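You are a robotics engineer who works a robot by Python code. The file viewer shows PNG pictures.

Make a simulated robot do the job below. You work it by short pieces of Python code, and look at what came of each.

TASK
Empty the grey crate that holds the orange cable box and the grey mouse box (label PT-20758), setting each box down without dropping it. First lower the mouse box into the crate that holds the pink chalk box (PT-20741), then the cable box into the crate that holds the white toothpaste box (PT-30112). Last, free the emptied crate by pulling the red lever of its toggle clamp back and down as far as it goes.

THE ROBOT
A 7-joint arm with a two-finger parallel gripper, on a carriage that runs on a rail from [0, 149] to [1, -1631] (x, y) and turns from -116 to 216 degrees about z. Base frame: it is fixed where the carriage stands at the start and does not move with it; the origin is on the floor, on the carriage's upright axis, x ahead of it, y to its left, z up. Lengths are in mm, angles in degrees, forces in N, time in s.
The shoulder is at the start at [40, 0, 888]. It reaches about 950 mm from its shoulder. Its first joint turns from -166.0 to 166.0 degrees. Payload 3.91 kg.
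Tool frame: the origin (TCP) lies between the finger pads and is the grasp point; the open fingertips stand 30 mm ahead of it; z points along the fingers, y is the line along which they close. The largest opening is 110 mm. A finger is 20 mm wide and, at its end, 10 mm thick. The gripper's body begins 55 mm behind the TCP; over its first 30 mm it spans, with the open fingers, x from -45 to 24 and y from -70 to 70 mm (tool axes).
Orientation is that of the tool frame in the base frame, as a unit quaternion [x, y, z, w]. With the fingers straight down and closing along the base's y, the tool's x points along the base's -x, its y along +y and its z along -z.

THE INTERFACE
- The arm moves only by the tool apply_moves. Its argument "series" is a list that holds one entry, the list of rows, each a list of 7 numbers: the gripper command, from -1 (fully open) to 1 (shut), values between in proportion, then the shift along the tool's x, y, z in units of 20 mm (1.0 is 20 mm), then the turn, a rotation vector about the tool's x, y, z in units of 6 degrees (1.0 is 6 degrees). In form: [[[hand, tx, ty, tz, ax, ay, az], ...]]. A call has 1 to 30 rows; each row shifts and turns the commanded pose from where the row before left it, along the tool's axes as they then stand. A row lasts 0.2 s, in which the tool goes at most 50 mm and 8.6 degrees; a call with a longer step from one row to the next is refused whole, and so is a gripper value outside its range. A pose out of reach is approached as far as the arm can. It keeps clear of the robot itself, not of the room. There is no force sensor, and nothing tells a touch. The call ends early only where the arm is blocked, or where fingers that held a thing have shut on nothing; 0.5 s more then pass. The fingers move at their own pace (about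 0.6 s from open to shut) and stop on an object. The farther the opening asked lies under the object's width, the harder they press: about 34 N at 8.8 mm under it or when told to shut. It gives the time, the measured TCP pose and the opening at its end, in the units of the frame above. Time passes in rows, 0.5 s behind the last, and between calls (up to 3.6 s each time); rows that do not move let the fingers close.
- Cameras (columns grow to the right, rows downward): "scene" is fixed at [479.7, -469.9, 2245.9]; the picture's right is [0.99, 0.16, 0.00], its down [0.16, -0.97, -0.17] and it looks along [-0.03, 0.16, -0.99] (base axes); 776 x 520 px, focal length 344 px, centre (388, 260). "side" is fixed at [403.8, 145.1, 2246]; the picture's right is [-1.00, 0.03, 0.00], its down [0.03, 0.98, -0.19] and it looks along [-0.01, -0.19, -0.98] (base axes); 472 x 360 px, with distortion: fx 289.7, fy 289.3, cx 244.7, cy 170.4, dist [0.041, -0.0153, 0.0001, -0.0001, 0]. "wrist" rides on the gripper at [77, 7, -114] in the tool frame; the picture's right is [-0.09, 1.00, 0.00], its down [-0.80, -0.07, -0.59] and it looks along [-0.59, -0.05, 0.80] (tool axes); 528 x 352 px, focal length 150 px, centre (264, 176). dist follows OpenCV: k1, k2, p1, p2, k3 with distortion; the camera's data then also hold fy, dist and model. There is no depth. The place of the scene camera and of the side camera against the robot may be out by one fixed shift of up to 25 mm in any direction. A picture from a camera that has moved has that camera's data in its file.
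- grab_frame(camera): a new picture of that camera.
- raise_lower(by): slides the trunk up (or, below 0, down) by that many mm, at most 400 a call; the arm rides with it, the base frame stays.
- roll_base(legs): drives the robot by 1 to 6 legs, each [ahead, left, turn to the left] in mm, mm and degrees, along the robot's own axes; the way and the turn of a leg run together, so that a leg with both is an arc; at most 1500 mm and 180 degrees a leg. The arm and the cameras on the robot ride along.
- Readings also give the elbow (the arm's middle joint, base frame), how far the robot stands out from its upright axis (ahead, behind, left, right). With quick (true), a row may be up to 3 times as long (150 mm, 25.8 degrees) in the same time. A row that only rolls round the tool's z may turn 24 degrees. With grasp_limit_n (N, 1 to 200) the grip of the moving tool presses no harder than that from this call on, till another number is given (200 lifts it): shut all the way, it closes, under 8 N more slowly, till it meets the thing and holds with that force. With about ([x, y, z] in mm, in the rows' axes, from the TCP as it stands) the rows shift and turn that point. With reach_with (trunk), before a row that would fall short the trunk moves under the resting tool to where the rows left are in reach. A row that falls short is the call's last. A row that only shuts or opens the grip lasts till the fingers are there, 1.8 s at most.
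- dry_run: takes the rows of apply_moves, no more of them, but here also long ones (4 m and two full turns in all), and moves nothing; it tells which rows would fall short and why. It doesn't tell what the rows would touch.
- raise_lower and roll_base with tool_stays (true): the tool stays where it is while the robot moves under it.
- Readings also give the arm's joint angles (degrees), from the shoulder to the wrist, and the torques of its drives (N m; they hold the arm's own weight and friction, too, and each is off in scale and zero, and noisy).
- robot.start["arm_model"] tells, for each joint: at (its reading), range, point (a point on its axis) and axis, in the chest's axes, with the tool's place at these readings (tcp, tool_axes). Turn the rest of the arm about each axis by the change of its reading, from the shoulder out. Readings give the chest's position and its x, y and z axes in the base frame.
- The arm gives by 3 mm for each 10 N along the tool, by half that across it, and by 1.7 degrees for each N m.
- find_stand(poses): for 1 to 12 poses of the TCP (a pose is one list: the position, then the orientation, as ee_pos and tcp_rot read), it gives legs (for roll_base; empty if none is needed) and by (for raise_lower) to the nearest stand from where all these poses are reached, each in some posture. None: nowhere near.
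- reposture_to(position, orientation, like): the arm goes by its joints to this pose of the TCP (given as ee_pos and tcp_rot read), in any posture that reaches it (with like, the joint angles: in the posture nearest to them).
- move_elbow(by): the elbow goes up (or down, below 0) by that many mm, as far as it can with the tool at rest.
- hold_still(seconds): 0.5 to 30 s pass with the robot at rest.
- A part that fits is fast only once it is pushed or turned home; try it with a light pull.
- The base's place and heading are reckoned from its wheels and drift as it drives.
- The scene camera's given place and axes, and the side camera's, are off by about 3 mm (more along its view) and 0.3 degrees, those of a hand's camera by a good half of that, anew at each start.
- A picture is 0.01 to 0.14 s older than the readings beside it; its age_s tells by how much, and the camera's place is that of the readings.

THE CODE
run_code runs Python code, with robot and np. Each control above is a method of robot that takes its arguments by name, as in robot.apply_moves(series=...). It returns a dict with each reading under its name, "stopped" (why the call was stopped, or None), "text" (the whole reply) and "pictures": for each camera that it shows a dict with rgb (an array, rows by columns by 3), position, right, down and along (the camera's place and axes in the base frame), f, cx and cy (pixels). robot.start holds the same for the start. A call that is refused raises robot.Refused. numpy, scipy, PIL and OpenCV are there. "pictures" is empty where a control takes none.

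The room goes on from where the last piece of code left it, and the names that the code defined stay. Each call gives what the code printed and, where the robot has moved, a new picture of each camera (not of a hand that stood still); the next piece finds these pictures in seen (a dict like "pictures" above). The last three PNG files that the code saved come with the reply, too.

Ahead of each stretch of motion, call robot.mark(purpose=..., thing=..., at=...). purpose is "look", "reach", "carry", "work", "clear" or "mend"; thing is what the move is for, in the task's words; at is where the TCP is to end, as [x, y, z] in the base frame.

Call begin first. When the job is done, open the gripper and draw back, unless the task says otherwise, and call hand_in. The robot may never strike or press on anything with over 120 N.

Request:
begin()

```text
The code runs in /workdir/runs/start0.
time_s: 0.0
ee_pos: [236.4, -365.9, 1207.4]
tcp_rot: [-0.001, 1.0, 0.0, 0.0]
width: 110.1
joint angles: [39.6, 8.3, -27.3, 63.7, 4.0, 109.0, -65.4]
joint torques: [0.07, -9.56, -1.84, -6.48, -0.1, 0.01, -0.02]
elbow: [95.8, -65.8, 1261.1]
trunk travel left (down, up): [-333.0, 257.0]
robot x, y, heading: [2.9, 0.7, -0.2]
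stands out: [287.0, 209.0, 360.0, 1841.0]
chest position: [0.9, 0.2, 888.2]
chest axes: [[1.0, 0.0, 0.0], [0.0, 1.0, 0.0], [0.0, 0.0, 1.0]]
at 0 s; pictures: scene, wrist, side
```

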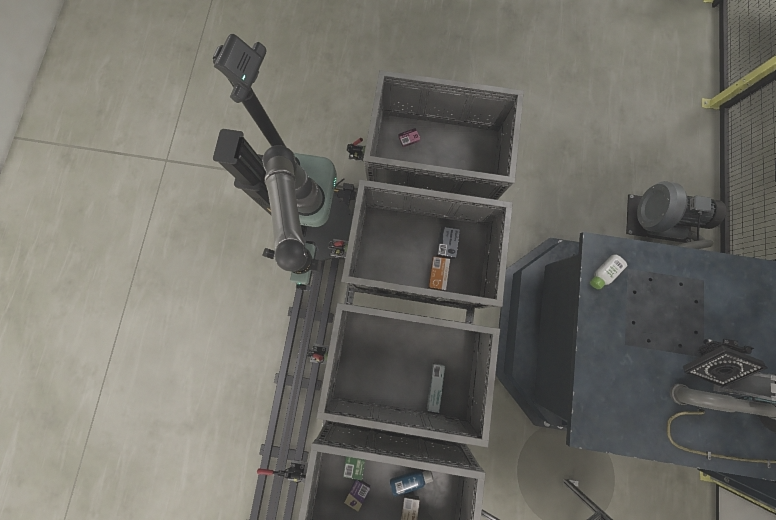

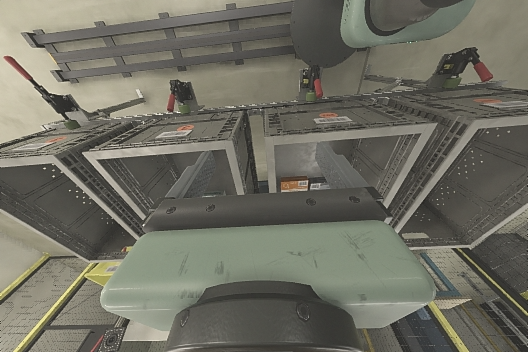

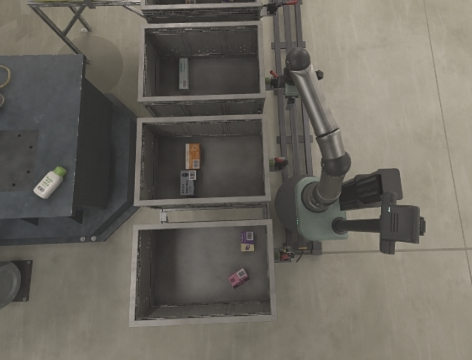

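```python
from PIL import Image
import os, json
s=robot.start
print({k:v for k,v in s.items() if k not in('pictures',)})
for k,p in s['pictures'].items():
    print(k,{a:b for a,b in p.items() if a!='rgb'})
    Image.fromarray(p['rgb']).save(f'start_{k}.png')
def crop(p,box,scale,name):
    im=Image.fromarray(p['rgb'] if isinstance(p,dict) else p).crop(box)
    im=im.resize((im.width*scale,im.height*scale),Image.BICUBIC); im.save(name)
P0=s['pictures']
crop(P0['scene'],(300,160,540,330),5,'a.png')
crop(P0['side'],(110,90,320,230),6,'b.png')
crop(P0['wrist'],(0,0,528,352),3,'c.png')
```

```text
{'stopped': None, 'text': 'time_s: 0.0\nee_pos: [236.4, -365.9, 1207.4]\ntcp_rot: [-0.001, 1.0, 0.0, 0.0]\nwidth: 110.1\njoint angles: [39.6, 8.3, -27.3, 63.7, 4.0, 109.0, -65.4]\njoint torques: [0.07, -9.56, -1.84, -6.48, -0.1, 0.01, -0.02]\nelbow: [95.8, -65.8, 1261.1]\ntrunk travel left (down, up): [-333.0, 257.0]\nrobot x, y, heading: [2.9, 0.7, -0.2]\nstands out: [287.0, 209.0, 360.0, 1841.0]\nchest position: [0.9, 0.2, 888.2]\nchest axes: [[1.0, 0.0, 0.0], [0.0, 1.0, 0.0], [0.0, 0.0, 1.0]]', 'time_s': 0.0, 'ee_pos': [236.4, -365.9, 1207.4], 'tcp_rot': [-0.001, 1.0, 0.0, 0.0], 'width': 110.1, 'joint angles': [39.6, 8.3, -27.3, 63.7, 4.0, 109.0, -65.4], 'joint torques': [0.07, -9.56, -1.84, -6.48, -0.1, 0.01, -0.02], 'elbow': [95.8, -65.8, 1261.1], 'trunk travel left (down, up)': [-333.0, 257.0], 'robot x, y, heading': [2.9, 0.7, -0.2], 'stands out': [287.0, 209.0, 360.0, 1841.0], 'chest position': [0.9, 0.2, 888.2], 'chest axes': [[1.0, 0.0, 0.0], [0.0, 1.0, 0.0], [0.0, 0.0, 1.0]], 'arm_model': {'at': [39.56, 8.25, -27.35, 63.66, 4.0, 108.95, -65.37], 'range': [[-164.0, 164.0], [-84.0, 118.0], [-147.0, 147.0], [2.0, 147.0], [-164.0, 164.0], [-115.0, 115.0], [-172.0, 172.0]],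 'point': [[40.0, 0.0, -160.0], [40.0, 0.0, 0.0], [52.6, -10.4, 112.8], [96.6, -69.3, 371.2], [139.3, -156.1, 444.3], [235.8, -366.5, 523.8], [235.8, -366.5, 453.8]], 'axis': [[0.0, 0.0, -1.0], [0.6368, 0.771, 0.0], [0.1107, -0.0914, 0.9896], [0.9162, 0.3953, -0.0659], [0.3943, -0.8597, 0.3248], [0.9089, 0.4169, 0.0], [0.0001, -0.0001, -1.0]], 'slides': [False, False, False, False, False, False, False], 'tcp': [235.9, -366.5, 318.8], 'tool_axes': [[-1.0, -0.0002, -0.0001], [-0.0002, 1.0, -0.0001], [0.0001, -0.0001, -1.0]]}}
scene {'position': array([ 479.7, -469.9, 2245.9]), 'right': array([0.9875, 0.1575, 0.    ]), 'down': array([ 0.1553, -0.9738, -0.1659]), 'along': array([-0.0261,  0.1638, -0.9862]), 'f': 343.8, 'cx': 388.0, 'cy': 260.0, 'age_s': 0.099}
wrist {'position': array([ 159.7, -358.1, 1321.6]), 'right': array([ 8.800e-02,  9.961e-01, -3.000e-04]), 'down': array([ 0.801 , -0.0707,  0.5945]), 'along': array([ 0.5922, -0.0525, -0.8041]), 'f': 150.3, 'cx': 264.0, 'cy': 176.0, 'age_s': 0.084}
side {'position': array([ 403.8,  145.1, 2246. ]), 'right': array([-0.9995,  0.0311,  0.    ]), 'down': array([ 0.0306,  0.982 , -0.1863]), 'along': array([-0.0058, -0.1862, -0.9825]), 'f': 289.7, 'cx': 244.7, 'cy': 170.4, 'fy': 289.3, 'dist': array([ 0.041 , -0.0153,  0.0001, -0.0001,  0.    ]), 'model': 'radial', 'age_s': 0.072}
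at 0 s; pictures: a.png, b.png, c.png
```

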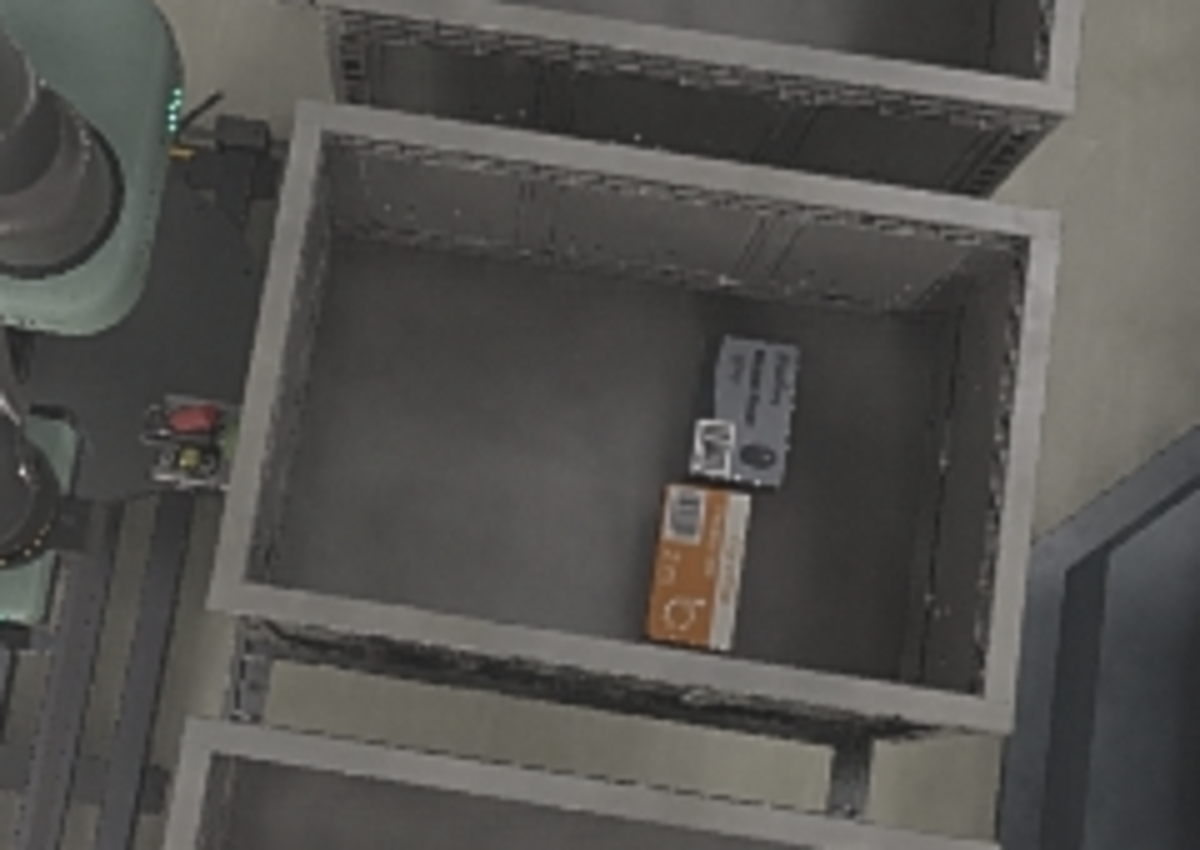

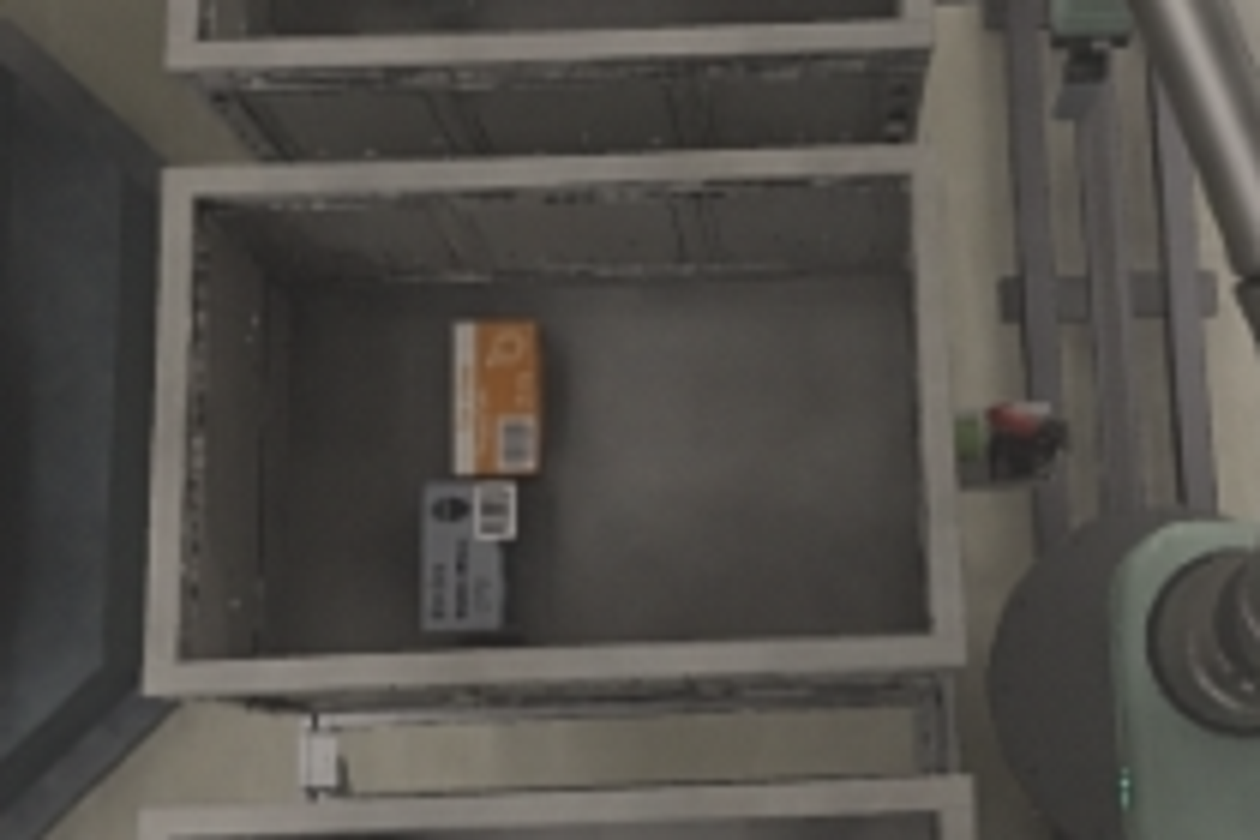

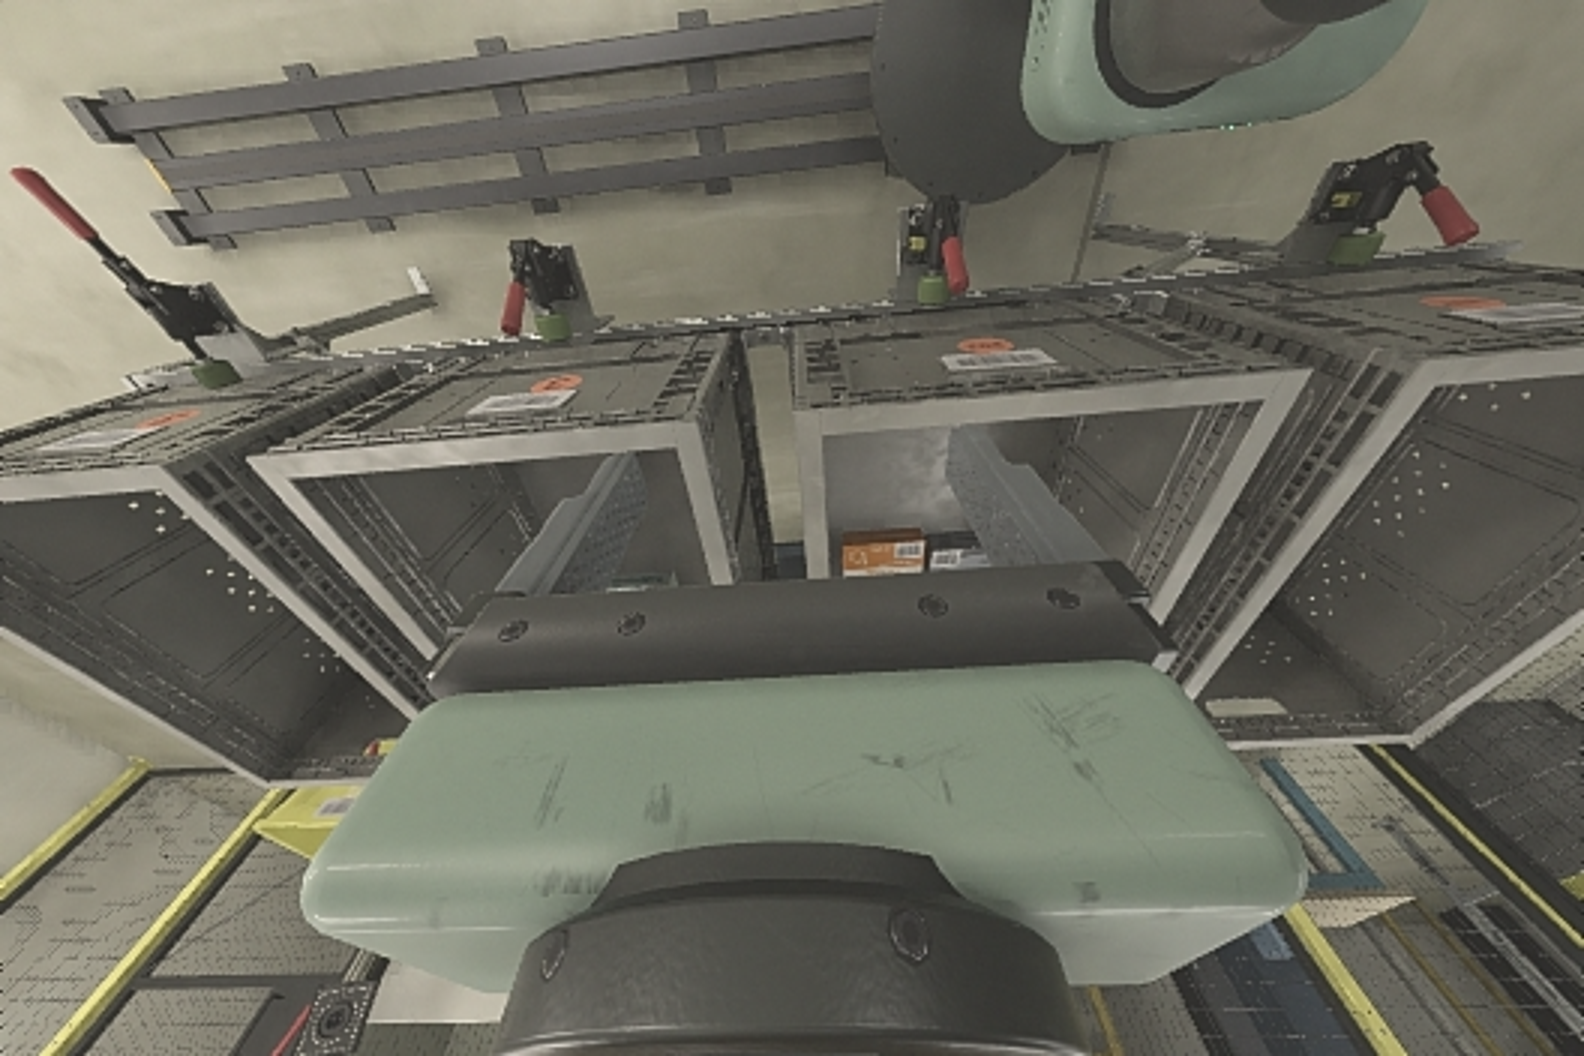

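```python
crop(P0['scene'],(330,60,540,200),6,'a.png')
crop(P0['scene'],(240,290,520,520),5,'b.png')
crop(P0['side'],(110,200,320,340),6,'c.png')
```

```text
at 0 s; pictures: a.png, b.png, c.png
```

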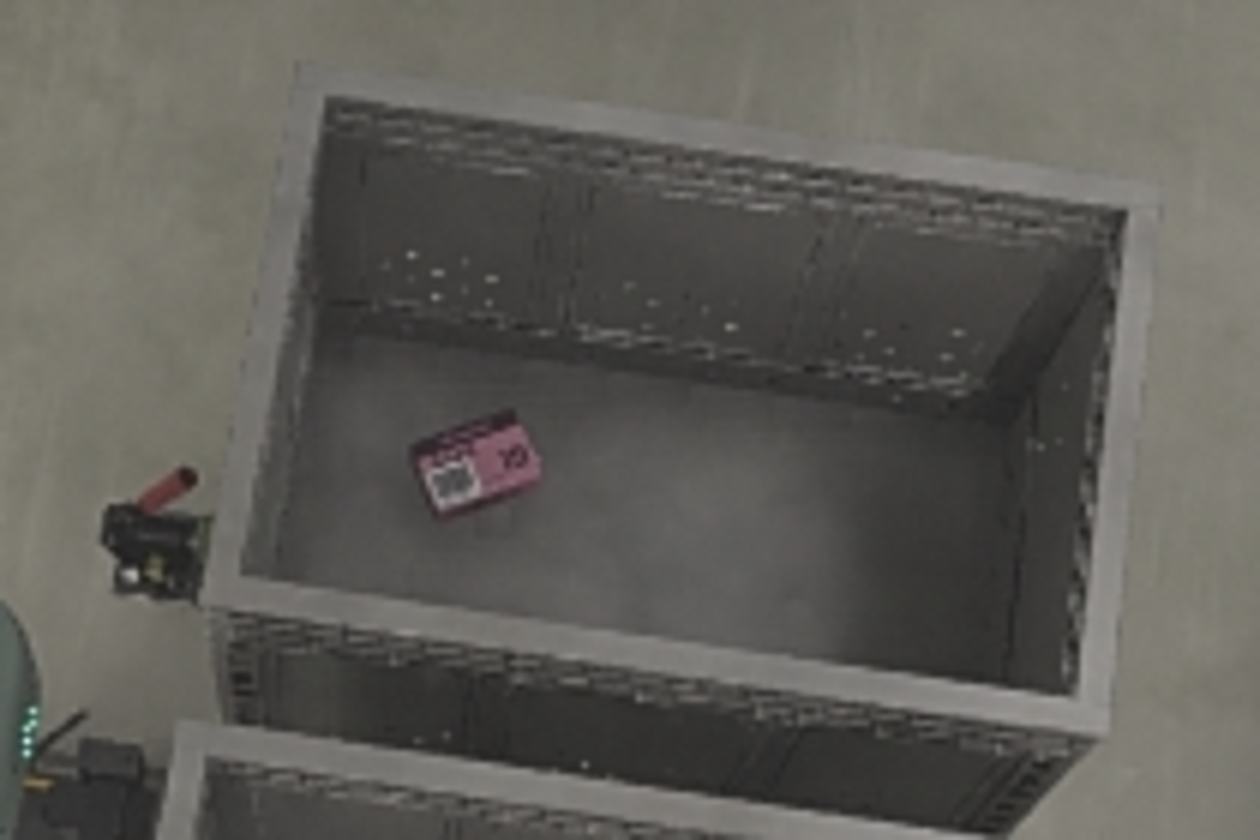

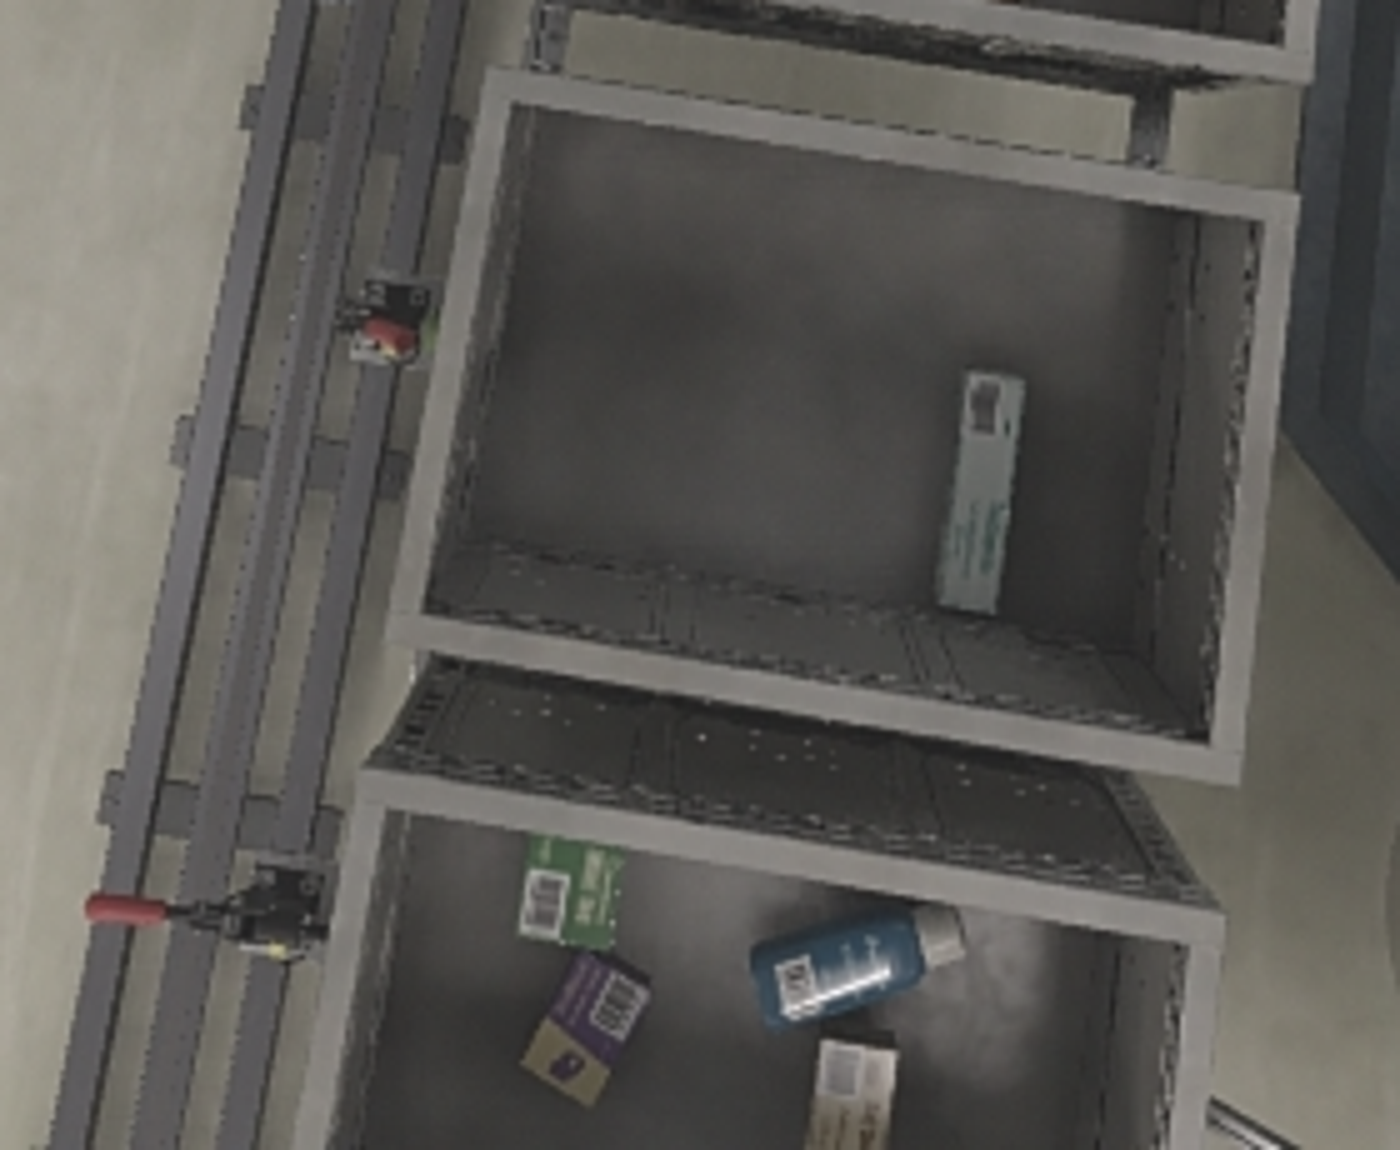

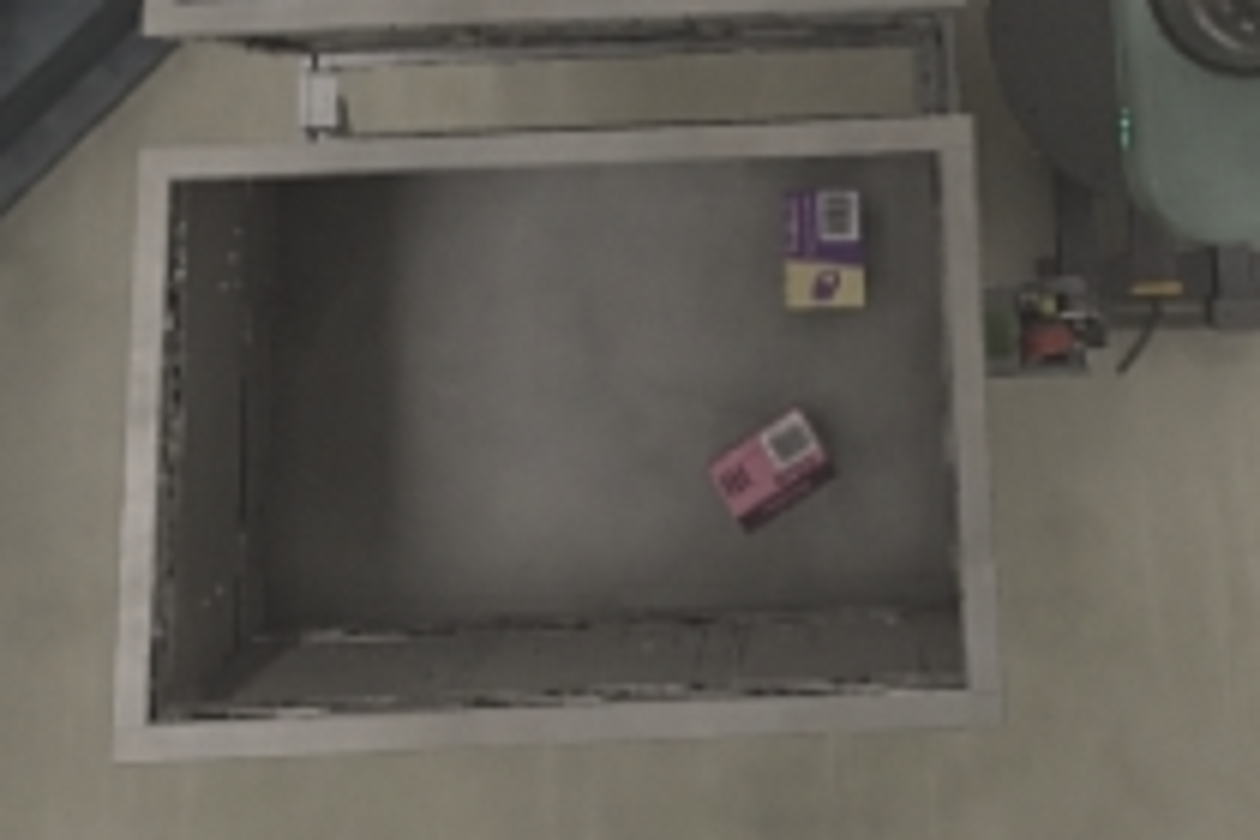

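```python
import cv2
from scipy.spatial.transform import Rotation as Rot
from scipy.optimize import least_squares
np.set_printoptions(precision=1,suppress=True,linewidth=160)
def ray(p,u,v):
    if 'dist' in p and p.get('dist') is not None:
        K=np.array([[p['f'],0,p['cx']],[0,p['fy'],p['cy']],[0,0,1]])
        x,y=cv2.undistortPoints(np.array([[[u,v]]],float),K,np.array(p['dist']))[0,0]
    else:
        x=(u-p['cx'])/p['f']; y=(v-p['cy'])/p['f']
    d=x*np.array(p['right'])+y*np.array(p['down'])+np.array(p['along'])
    return np.array(p['position'],float),d/np.linalg.norm(d)
def proj(p,X):
    X=np.atleast_2d(np.array(X,float))-p['position']
    z=X@p['along']; x=X@p['right']/z; y=X@p['down']/z
    if 'dist' in p and p.get('dist') is not None:
        k1,k2,p1,p2,k3=p['dist']; r2=x*x+y*y
        g=1+k1*r2+k2*r2**2+k3*r2**3
        x,y=x*g+2*p1*x*y+p2*(r2+2*x*x), y*g+p1*(r2+2*y*y)+2*p2*x*y
        return np.c_[p['cx']+p['f']*x,p['cy']+p['fy']*y]
    return np.c_[p['cx']+p['f']*x,p['cy']+p['f']*y]
def tri(*obs):
    A=np.zeros((3,3));b=np.zeros(3);rs=[]
    for p,(u,v) in obs:
        o,d=ray(p,u,v);M=np.eye(3)-np.outer(d,d);A+=M;b+=M@o;rs.append((o,M))
    X=np.linalg.solve(A,b)
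    return X,[round(float(np.linalg.norm(M@(X-o))),1) for o,M in rs]
def onz(p,uv,z):
    o,d=ray(p,*uv);return o+d*(z-o[2])/d[2]
def c2(box,sc,u,v): return (box[0]+u/sc,box[1]+v/sc)
S,D,W=P0['scene'],P0['side'],P0['wrist']
a=lambda u,v:(S,c2((300,160),5,u,v)); b=lambda u,v:(D,c2((110,90),6,u,v)); w=lambda u,v:(W,(u/3,v/3))
print('src rim outer')
print('near +y',tri(a(298,99),b(964,663)), tri(a(298,99),b(964,663),w(1311,368)))
print('far +y',tri(a(1060,214),b(143,697)))
print('far -y',tri(a(1010,731),b(163,169)))
print('near -y',tri(a(208,606),b(941,143)), tri(a(208,606),b(941,143),w(794,410)))
print('inner')
print(tri(a(323,131),b(932,634)),tri(a(1029,238),b(180,660)),tri(a(981,695),b(195,199)),tri(a(244,583),b(912,174)))
print('orange')
for o1,o2 in [((667,484),(538,474)),((751,493),(453,474)),((732,651),(453,322)),((647,639),(536,320))]:
    print(tri(a(*o1),b(*o2)))
print('grey')
for o1,o2 in [((724,337),(502,630)),((799,346),(422,631)),((781,487),(423,483)),((691,474),(516,482)),((696,419),(516,539))]:
    print(tri(a(*o1),b(*o2)))
a2=lambda u,v:(S,c2((330,60),6,u,v)); b2=lambda u,v:(D,c2((110,200),6,u,v))
print('pink crate')
for o1,o2 in [((298,60),(1001,721)),((1162,184),(114,763)),((1108,733),(140,151)),((203,603),(972,115))]:
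    print(tri(a2(*o1),b2(*o2)))
print('pink box')
for o1,o2 in [((410,447),(836,471)),((514,409),(748,533)),((544,472),(707,467)),((438,513),(796,406))]:
    print(tri(a2(*o1),b2(*o2)))
```

```text
src rim outer
near +y (array([285.6,  41.1, 965. ]), [0.4, 0.4]) (array([291.6,  37.5, 969.1]), [5.9, 6.6, 12.2])
far +y (array([889.6,  45.7, 954.2]), [0.0, 0.0])
far -y (array([ 889.3, -361.5,  960. ]), [1.2, 1.2])
near -y (array([ 285.7, -363.8,  963.2]), [1.2, 1.2]) (array([ 290.1, -363.8,  980.9]), [1.5, 7.6, 7.0])
inner
(array([308.6,  18.9, 962.8]), [0.2, 0.2]) (array([864.1,  20. , 959.1]), [2.0, 2.0]) (array([ 866. , -338. ,  955.6]), [1.7, 1.7]) (array([ 308.5, -341.8,  956.3]), [1.0, 1.0])
orange
(array([ 641. , -164.6,  692.8]), [1.0, 1.0])
(array([ 715.3, -163.9,  708.1]), [1.4, 1.4])
(array([ 717.9, -308. ,  700.8]), [1.6, 1.6])
(array([ 641.9, -308.8,  696.7]), [1.1, 1.1])
grey
(array([672.2, -22. , 704.3]), [1.8, 1.8])
(array([740.4, -22.4, 714. ]), [1.5, 1.5])
(array([ 740.7, -155.3,  714.1]), [1.2, 1.2])
(array([ 659.1, -154.9,  707.3]), [1.6, 1.6])
(array([ 658.1, -103.2,  706.6]), [0.4, 0.4])
pink crate
(array([286.1, 523.5, 973. ]), [0.3, 0.3])
(array([885.9, 532.8, 959.6]), [2.0, 2.0])
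(array([887.3, 128.3, 961.8]), [1.9, 1.9])
(array([286.2, 122.6, 966.4]), [1.9, 1.9])
pink box
(array([389.5, 410.2, 691. ]), [1.0, 1.0])
(array([466.7, 457.5, 689.4]), [2.6, 2.6])
(array([499.3, 403. , 695.4]), [2.0, 2.0])
(array([421.2, 356.9, 690.8]), [0.4, 0.4])
at 0 s; pictures: none, as the robot has not moved
```

```python
crop(W,(250,50,450,200),7,'a.png')
crop(W,(70,60,270,210),7,'b.png')
crop(W,(400,30,528,160),9,'c.png')
```

```text
at 0 s; pictures: a.png, b.png, c.png
```

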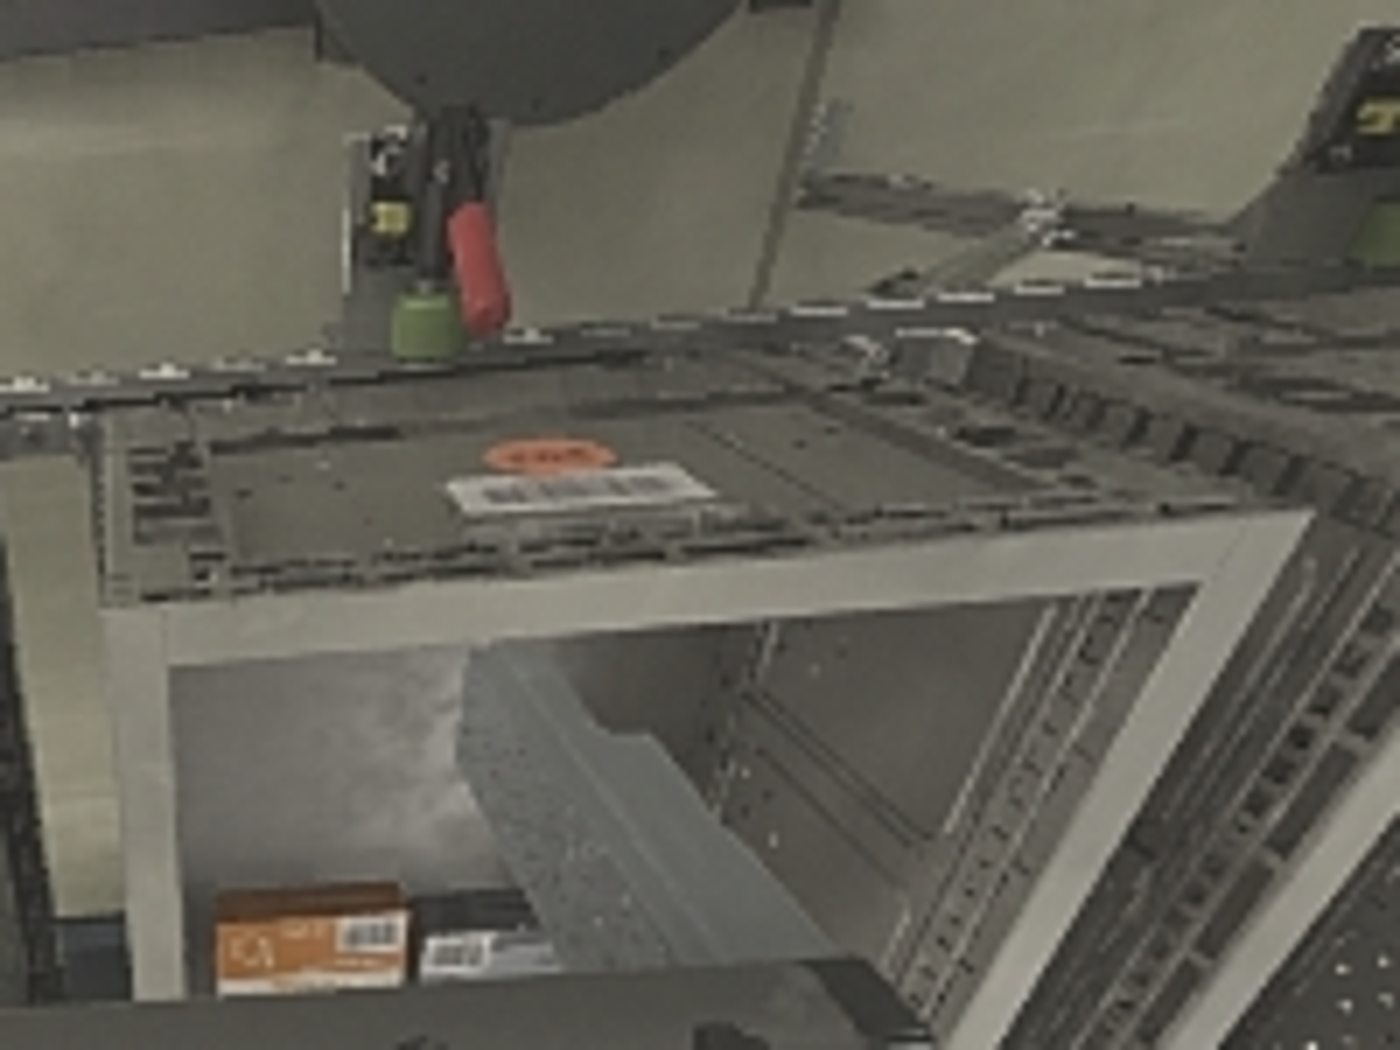

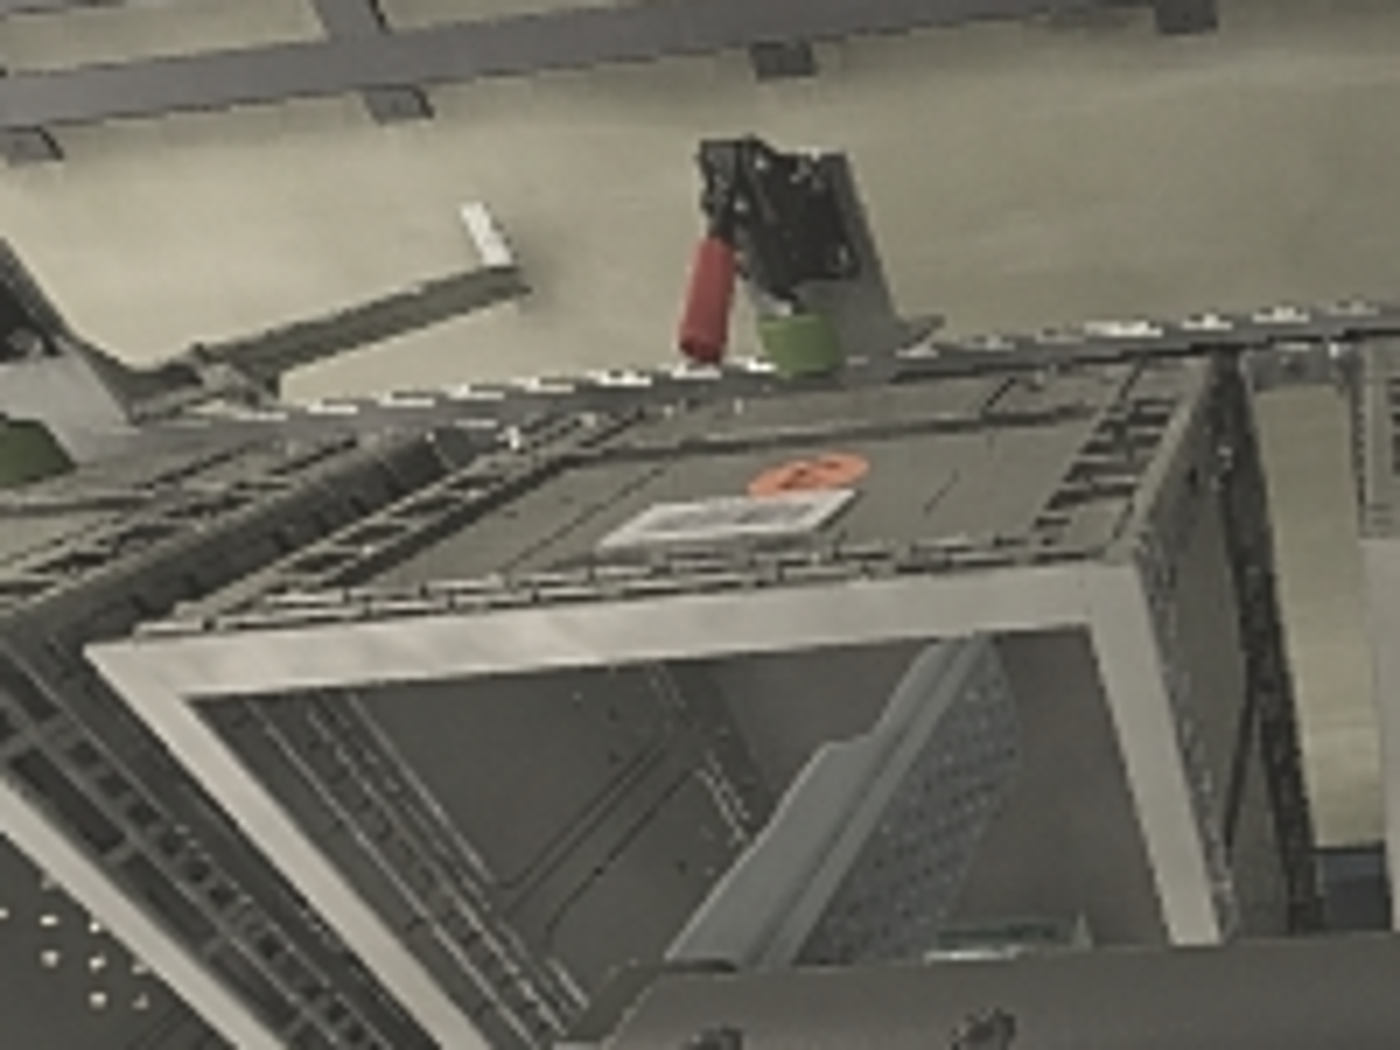

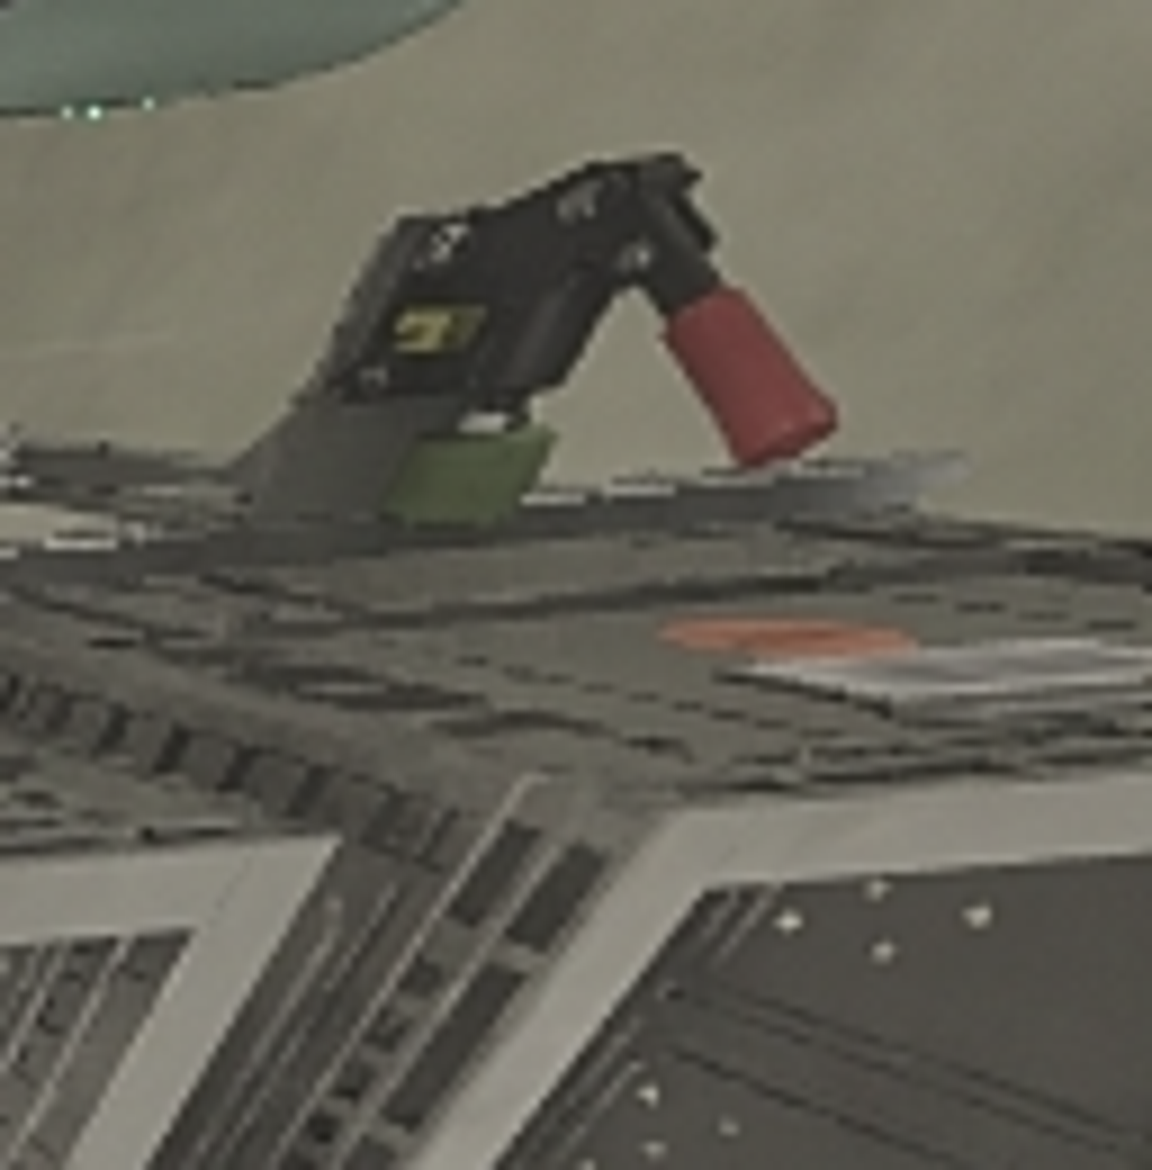

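```python
crop(D,(120,0,330,120),6,'a.png')
a3=lambda u,v:(S,c2((240,290),5,u,v))
wa=lambda u,v:(W,c2((250,50),7,u,v)); wb=lambda u,v:(W,c2((70,60),7,u,v)); wc=lambda u,v:(W,c2((400,30),9,u,v))
crop(S,(250,220,360,300),10,'b.png')
crop(S,(245,440,325,500),14,'c.png')
```

```text
at 0 s; pictures: a.png, b.png, c.png
```

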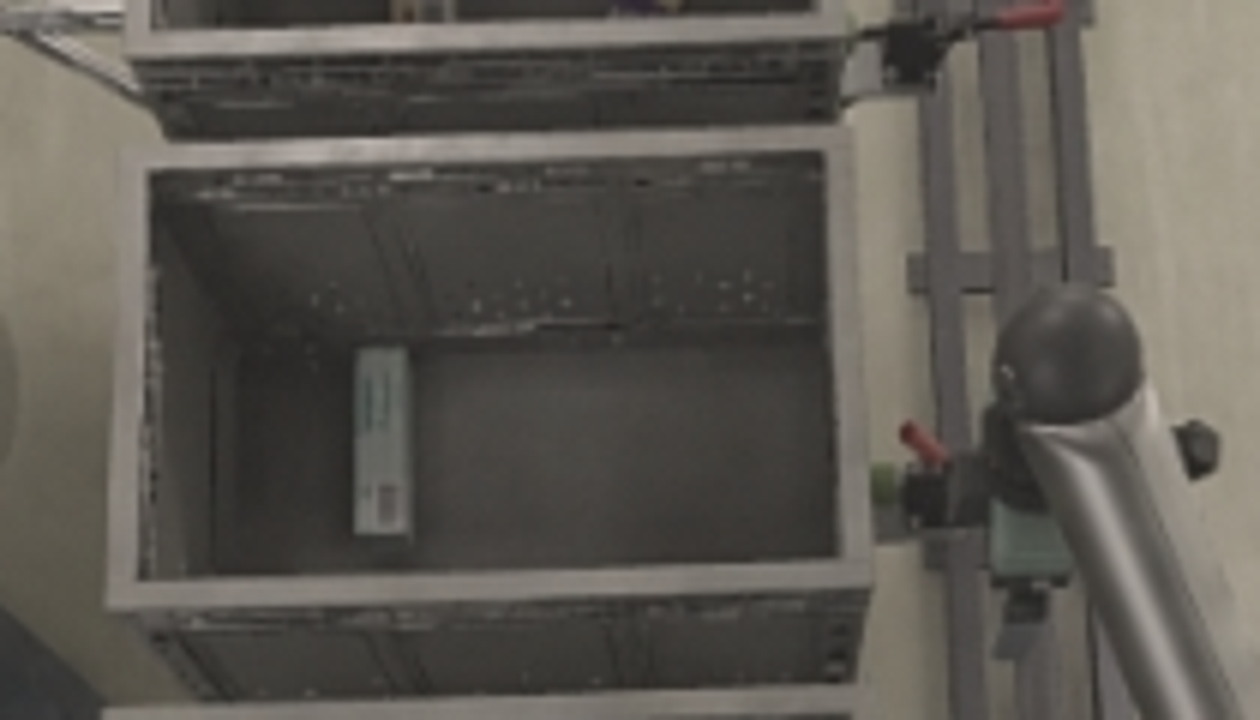

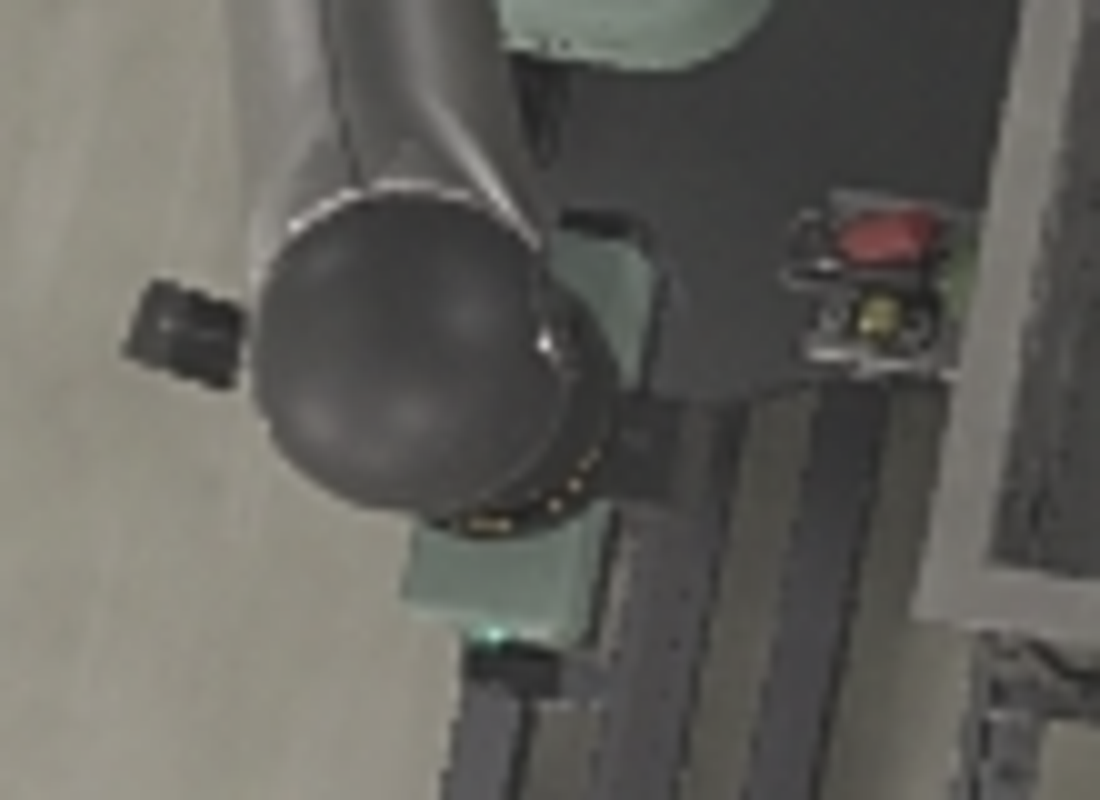

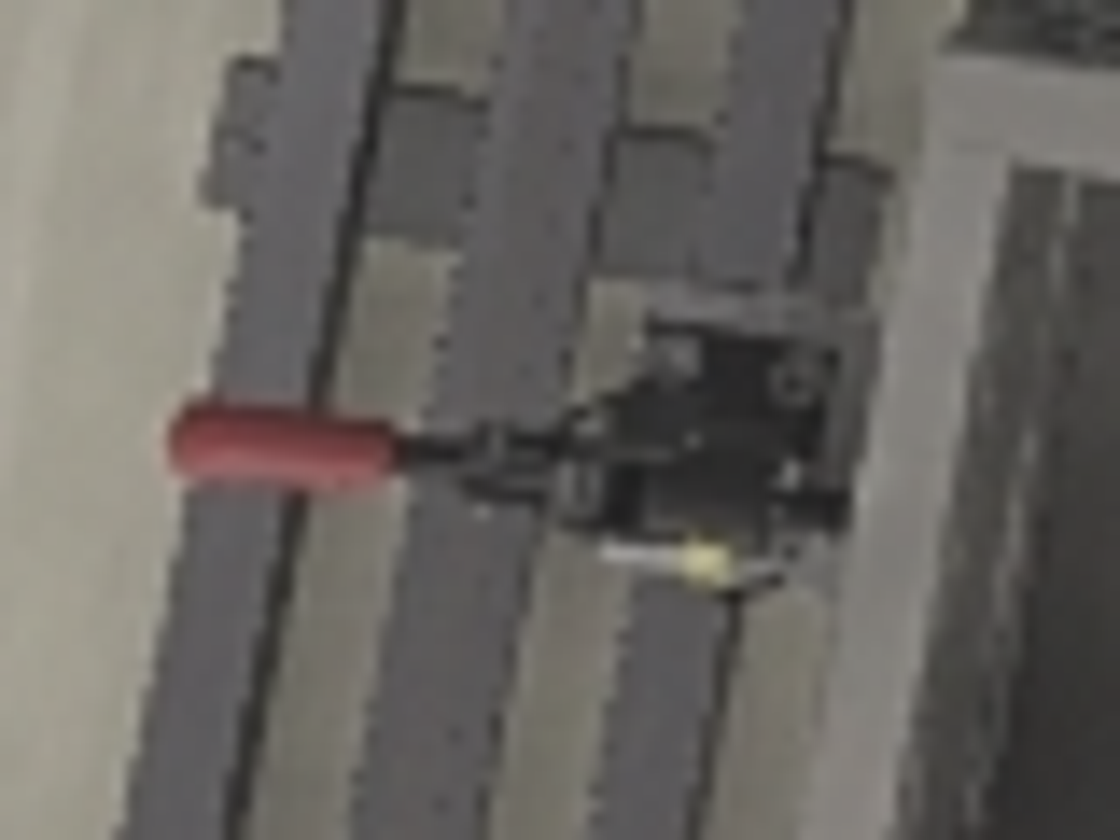

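```python
b3=lambda u,v:(D,c2((120,0),6,u,v))
pts={
's_n+':([a(298,99),b(964,663),wa(1314,510)],1),
's_f+':([a(1060,214),b(143,697)],1),
's_f-':([a(1010,731),b(163,169)],1),
's_n-':([a(208,606),b(941,143),wa(102,609)],1),
'si_n+':([a(323,131),b(932,634),wa(1202,582)],1),
'si_f+':([a(1029,238),b(180,660)],1),
'si_f-':([a(981,695),b(195,199)],1),
'si_n-':([a(244,583),b(912,174),wa(168,666)],1),
'p_n+':([a2(298,60),b2(1001,721)],1),
'p_f+':([a2(1162,184),b2(114,763),w(1412,745)],1),
'p_f-':([a2(1108,733),b2(140,151)],1),
'p_n-':([a2(203,603),b2(972,115),wc(668,811)],1),
'pi_n-':([a2(240,575),b2(941,150),wc(703,888)],1),
't_n+':([a3(486,66),b3(875,587),wb(1137,561)],1),
't_f+':([a3(1299,196),b3(107,611)],1),
't_f-':([a3(1240,786),b3(122,147),w(271,786)],1),
't_n-':([a3(385,641),b3(852,123),wb(82,648)],1),
'ti_n+':([a3(512,101),b3(838,558),wb(1089,624)],1),
'ti_n-':([a3(423,613),b3(825,150),wb(186,699)],1),
'q_n+':([a3(362,768),w(160,464)],1),
'o_n+':([a(667,484),b(538,474),wa(409,909)],0),
'o_n-':([a(647,639),b(536,320),wa(216,923)],0),
'g_n-':([a(691,474),b(516,482),wa(424,937)],0),
}
def adj(p,dp,dr):
    q=dict(p);R=Rot.from_rotvec(np.radians(dr))
    q['position']=p['position']+dp
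    for k in('right','down','along'):q[k]=R.apply(p[k])
    return q
names=list(pts)
def unpack(x):
    sh=x[:3]
    cams={id(S):adj(S,sh+x[3:6],x[6:9]),id(D):adj(D,sh+x[9:12],x[12:15]),id(W):adj(W,x[15:18],x[18:21])}
    return cams,x[21],x[22:].reshape(-1,3)
def res(x):
    cams,zr,X=unpack(x)
    r=[x[:3]/15,x[3:6]/3,x[6:9]/.25,x[9:12]/3,x[12:15]/.25,x[15:18]/1.7,x[18:21]/.17]
    for n,Xi in zip(names,X):
        for p,uv in pts[n][0]: r.append((proj(cams[id(p)],Xi)[0]-uv)/0.4)
        if pts[n][1]: r.append([(Xi[2]-zr)/1.])
    return np.concatenate(r)
x0=np.r_[np.zeros(21),960,np.concatenate([tri(*pts[n][0])[0] for n in names])]
sol=least_squares(res,x0,loss='soft_l1')
cams,zr,X=unpack(sol.x)
cov=np.linalg.inv(sol.jac.T@sol.jac); sd=np.sqrt(np.diag(cov))
np.set_printoptions(precision=2)
print(sol.x[:21].reshape(-1,3),zr,sd[21],sol.cost)
np.set_printoptions(precision=1)
for n,Xi,s_ in zip(names,X,sd[22:].reshape(-1,3)): print(n,Xi,s_,[ (proj(cams[id(p)],Xi)[0]-uv) for p,uv in pts[n][0]])
Sc,Dc,Wc=cams[id(S)],cams[id(D)],cams[id(W)]
```

```text
[[10.59 -4.15 -1.14]
 [ 0.07 -0.02 -2.51]
 [ 0.01 -0.17 -0.09]
 [ 0.28 -0.14  2.41]
 [-0.06 -0.29 -0.14]
 [-0.11  0.05  0.01]
 [-0.01  0.25  0.14]] 964.4296713665309 3.7461294879748293 238.70456898107284
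s_n+ [301.3  36.5 964.7] [2.8 4.  3.8] [array([ 0.1, -0.1]), array([0.4, 0.2]), array([-0.1,  0. ])]
s_f+ [902.7  37.8 964.3] [7.1 4.8 3.9] [array([ 0.4, -0.3]), array([ 0.4, -0.4])]
s_f- [ 903.3 -367.   964.6] [6.9 3.2 3.9] [array([0.1, 0.2]), array([0.1, 0.2])]
s_n- [ 301.3 -368.8  964.4] [2.6 2.1 3.8] [array([-0.3,  0.2]), array([-0.2,  0.1]), array([0.1, 0. ])]
si_n+ [324.5  13.4 964.2] [2.9 3.8 3.8] [array([-0., -0.]), array([ 0.2, -0. ]), array([0. , 0.1])]
si_f+ [878.8  13.2 964.4] [6.7 4.4 3.9] [array([-0.1, -0. ]), array([-0.1, -0. ])]
si_f- [ 879.  -343.3  964.4] [6.7 3.1 3.9] [array([-0. , -0.1]), array([-0.1, -0.1])]
si_n- [ 325.  -346.5  964.2] [2.7 2.1 3.9] [array([-0.2, -0. ]), array([-0.2, -0.3]), array([0.1, 0. ])]
p_n+ [302.6 521.8 964.6] [3.7 8.  3.9] [array([0.1, 0.4]), array([0.2, 0.2])]
p_f+ [902.7 523.5 964.2] [7.3 8.2 3.9] [array([0.2, 0.1]), array([-0.3, -0.4]), array([ 1.4, -0.5])]
p_f- [903.  121.7 964.5] [7.  5.2 3.9] [array([-0. ,  0.1]), array([-0. ,  0.1])]
p_n- [302.2 117.7 964.4] [2.9 4.6 3.8] [array([-0.4,  0.1]), array([-0.2,  0.1]), array([0. , 0.1])]
pi_n- [324.4 141.6 964.4] [3.  4.8 3.8] [array([-0.1, -0. ]), array([0.1, 0.1]), array([-0. ,  0.1])]
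t_n+ [ 301.8 -450.   964.6] [2.7 2.3 3.9] [array([ 0.3, -0.1]), array([-0.1, -0.2]), array([-0. , -0.2])]
t_f+ [ 903.6 -450.1  964.3] [6.9 3.3 3.9] [array([-0. , -0.1]), array([-0. , -0.2])]
t_f- [ 903.5 -855.7  964.9] [7.2 5.5 3.9] [array([-0.2,  0.1]), array([-0.3, -0.4]), array([87.3, -1.7])]
t_n- [ 302.6 -854.7  964.5] [2.9 5.1 3.8] [array([-0.1,  0.1]), array([-0.1,  0.2]), array([0., 0.])]
ti_n+ [ 325.4 -473.1  964.5] [2.8 2.4 3.9] [array([0.3, 0.2]), array([0.9, 0.2]), array([-0.,  0.])]
ti_n- [ 326.3 -831.8  964.5] [3.  4.9 3.8] [array([ 0.2, -0. ]), array([-0.2,  0.1]), array([-0.1, -0.2])]
q_n+ [ 302.7 -937.5  963.8] [3.1 5.9 3.9] [array([ 0. , -0.2]), array([-0.2,  0.2])]
o_n+ [ 656.6 -169.9  701.7] [5.2 3.3 7.7] [array([ 0.1, -0.2]), array([ 0.1, -0. ]), array([-0.2,  0. ])]
o_n- [ 657.5 -313.5  702.7] [5.2 2.9 7.9] [array([-0., -0.]), array([0.1, 0.2]), array([-0.2,  0.1])]
g_n- [ 674.9 -160.3  713.8] [5.4 3.3 7.6] [array([-0.1, -0.1]), array([-0. ,  0.1]), array([-0.2,  0.1])]
at 0 s; pictures: none, as the robot has not moved
```

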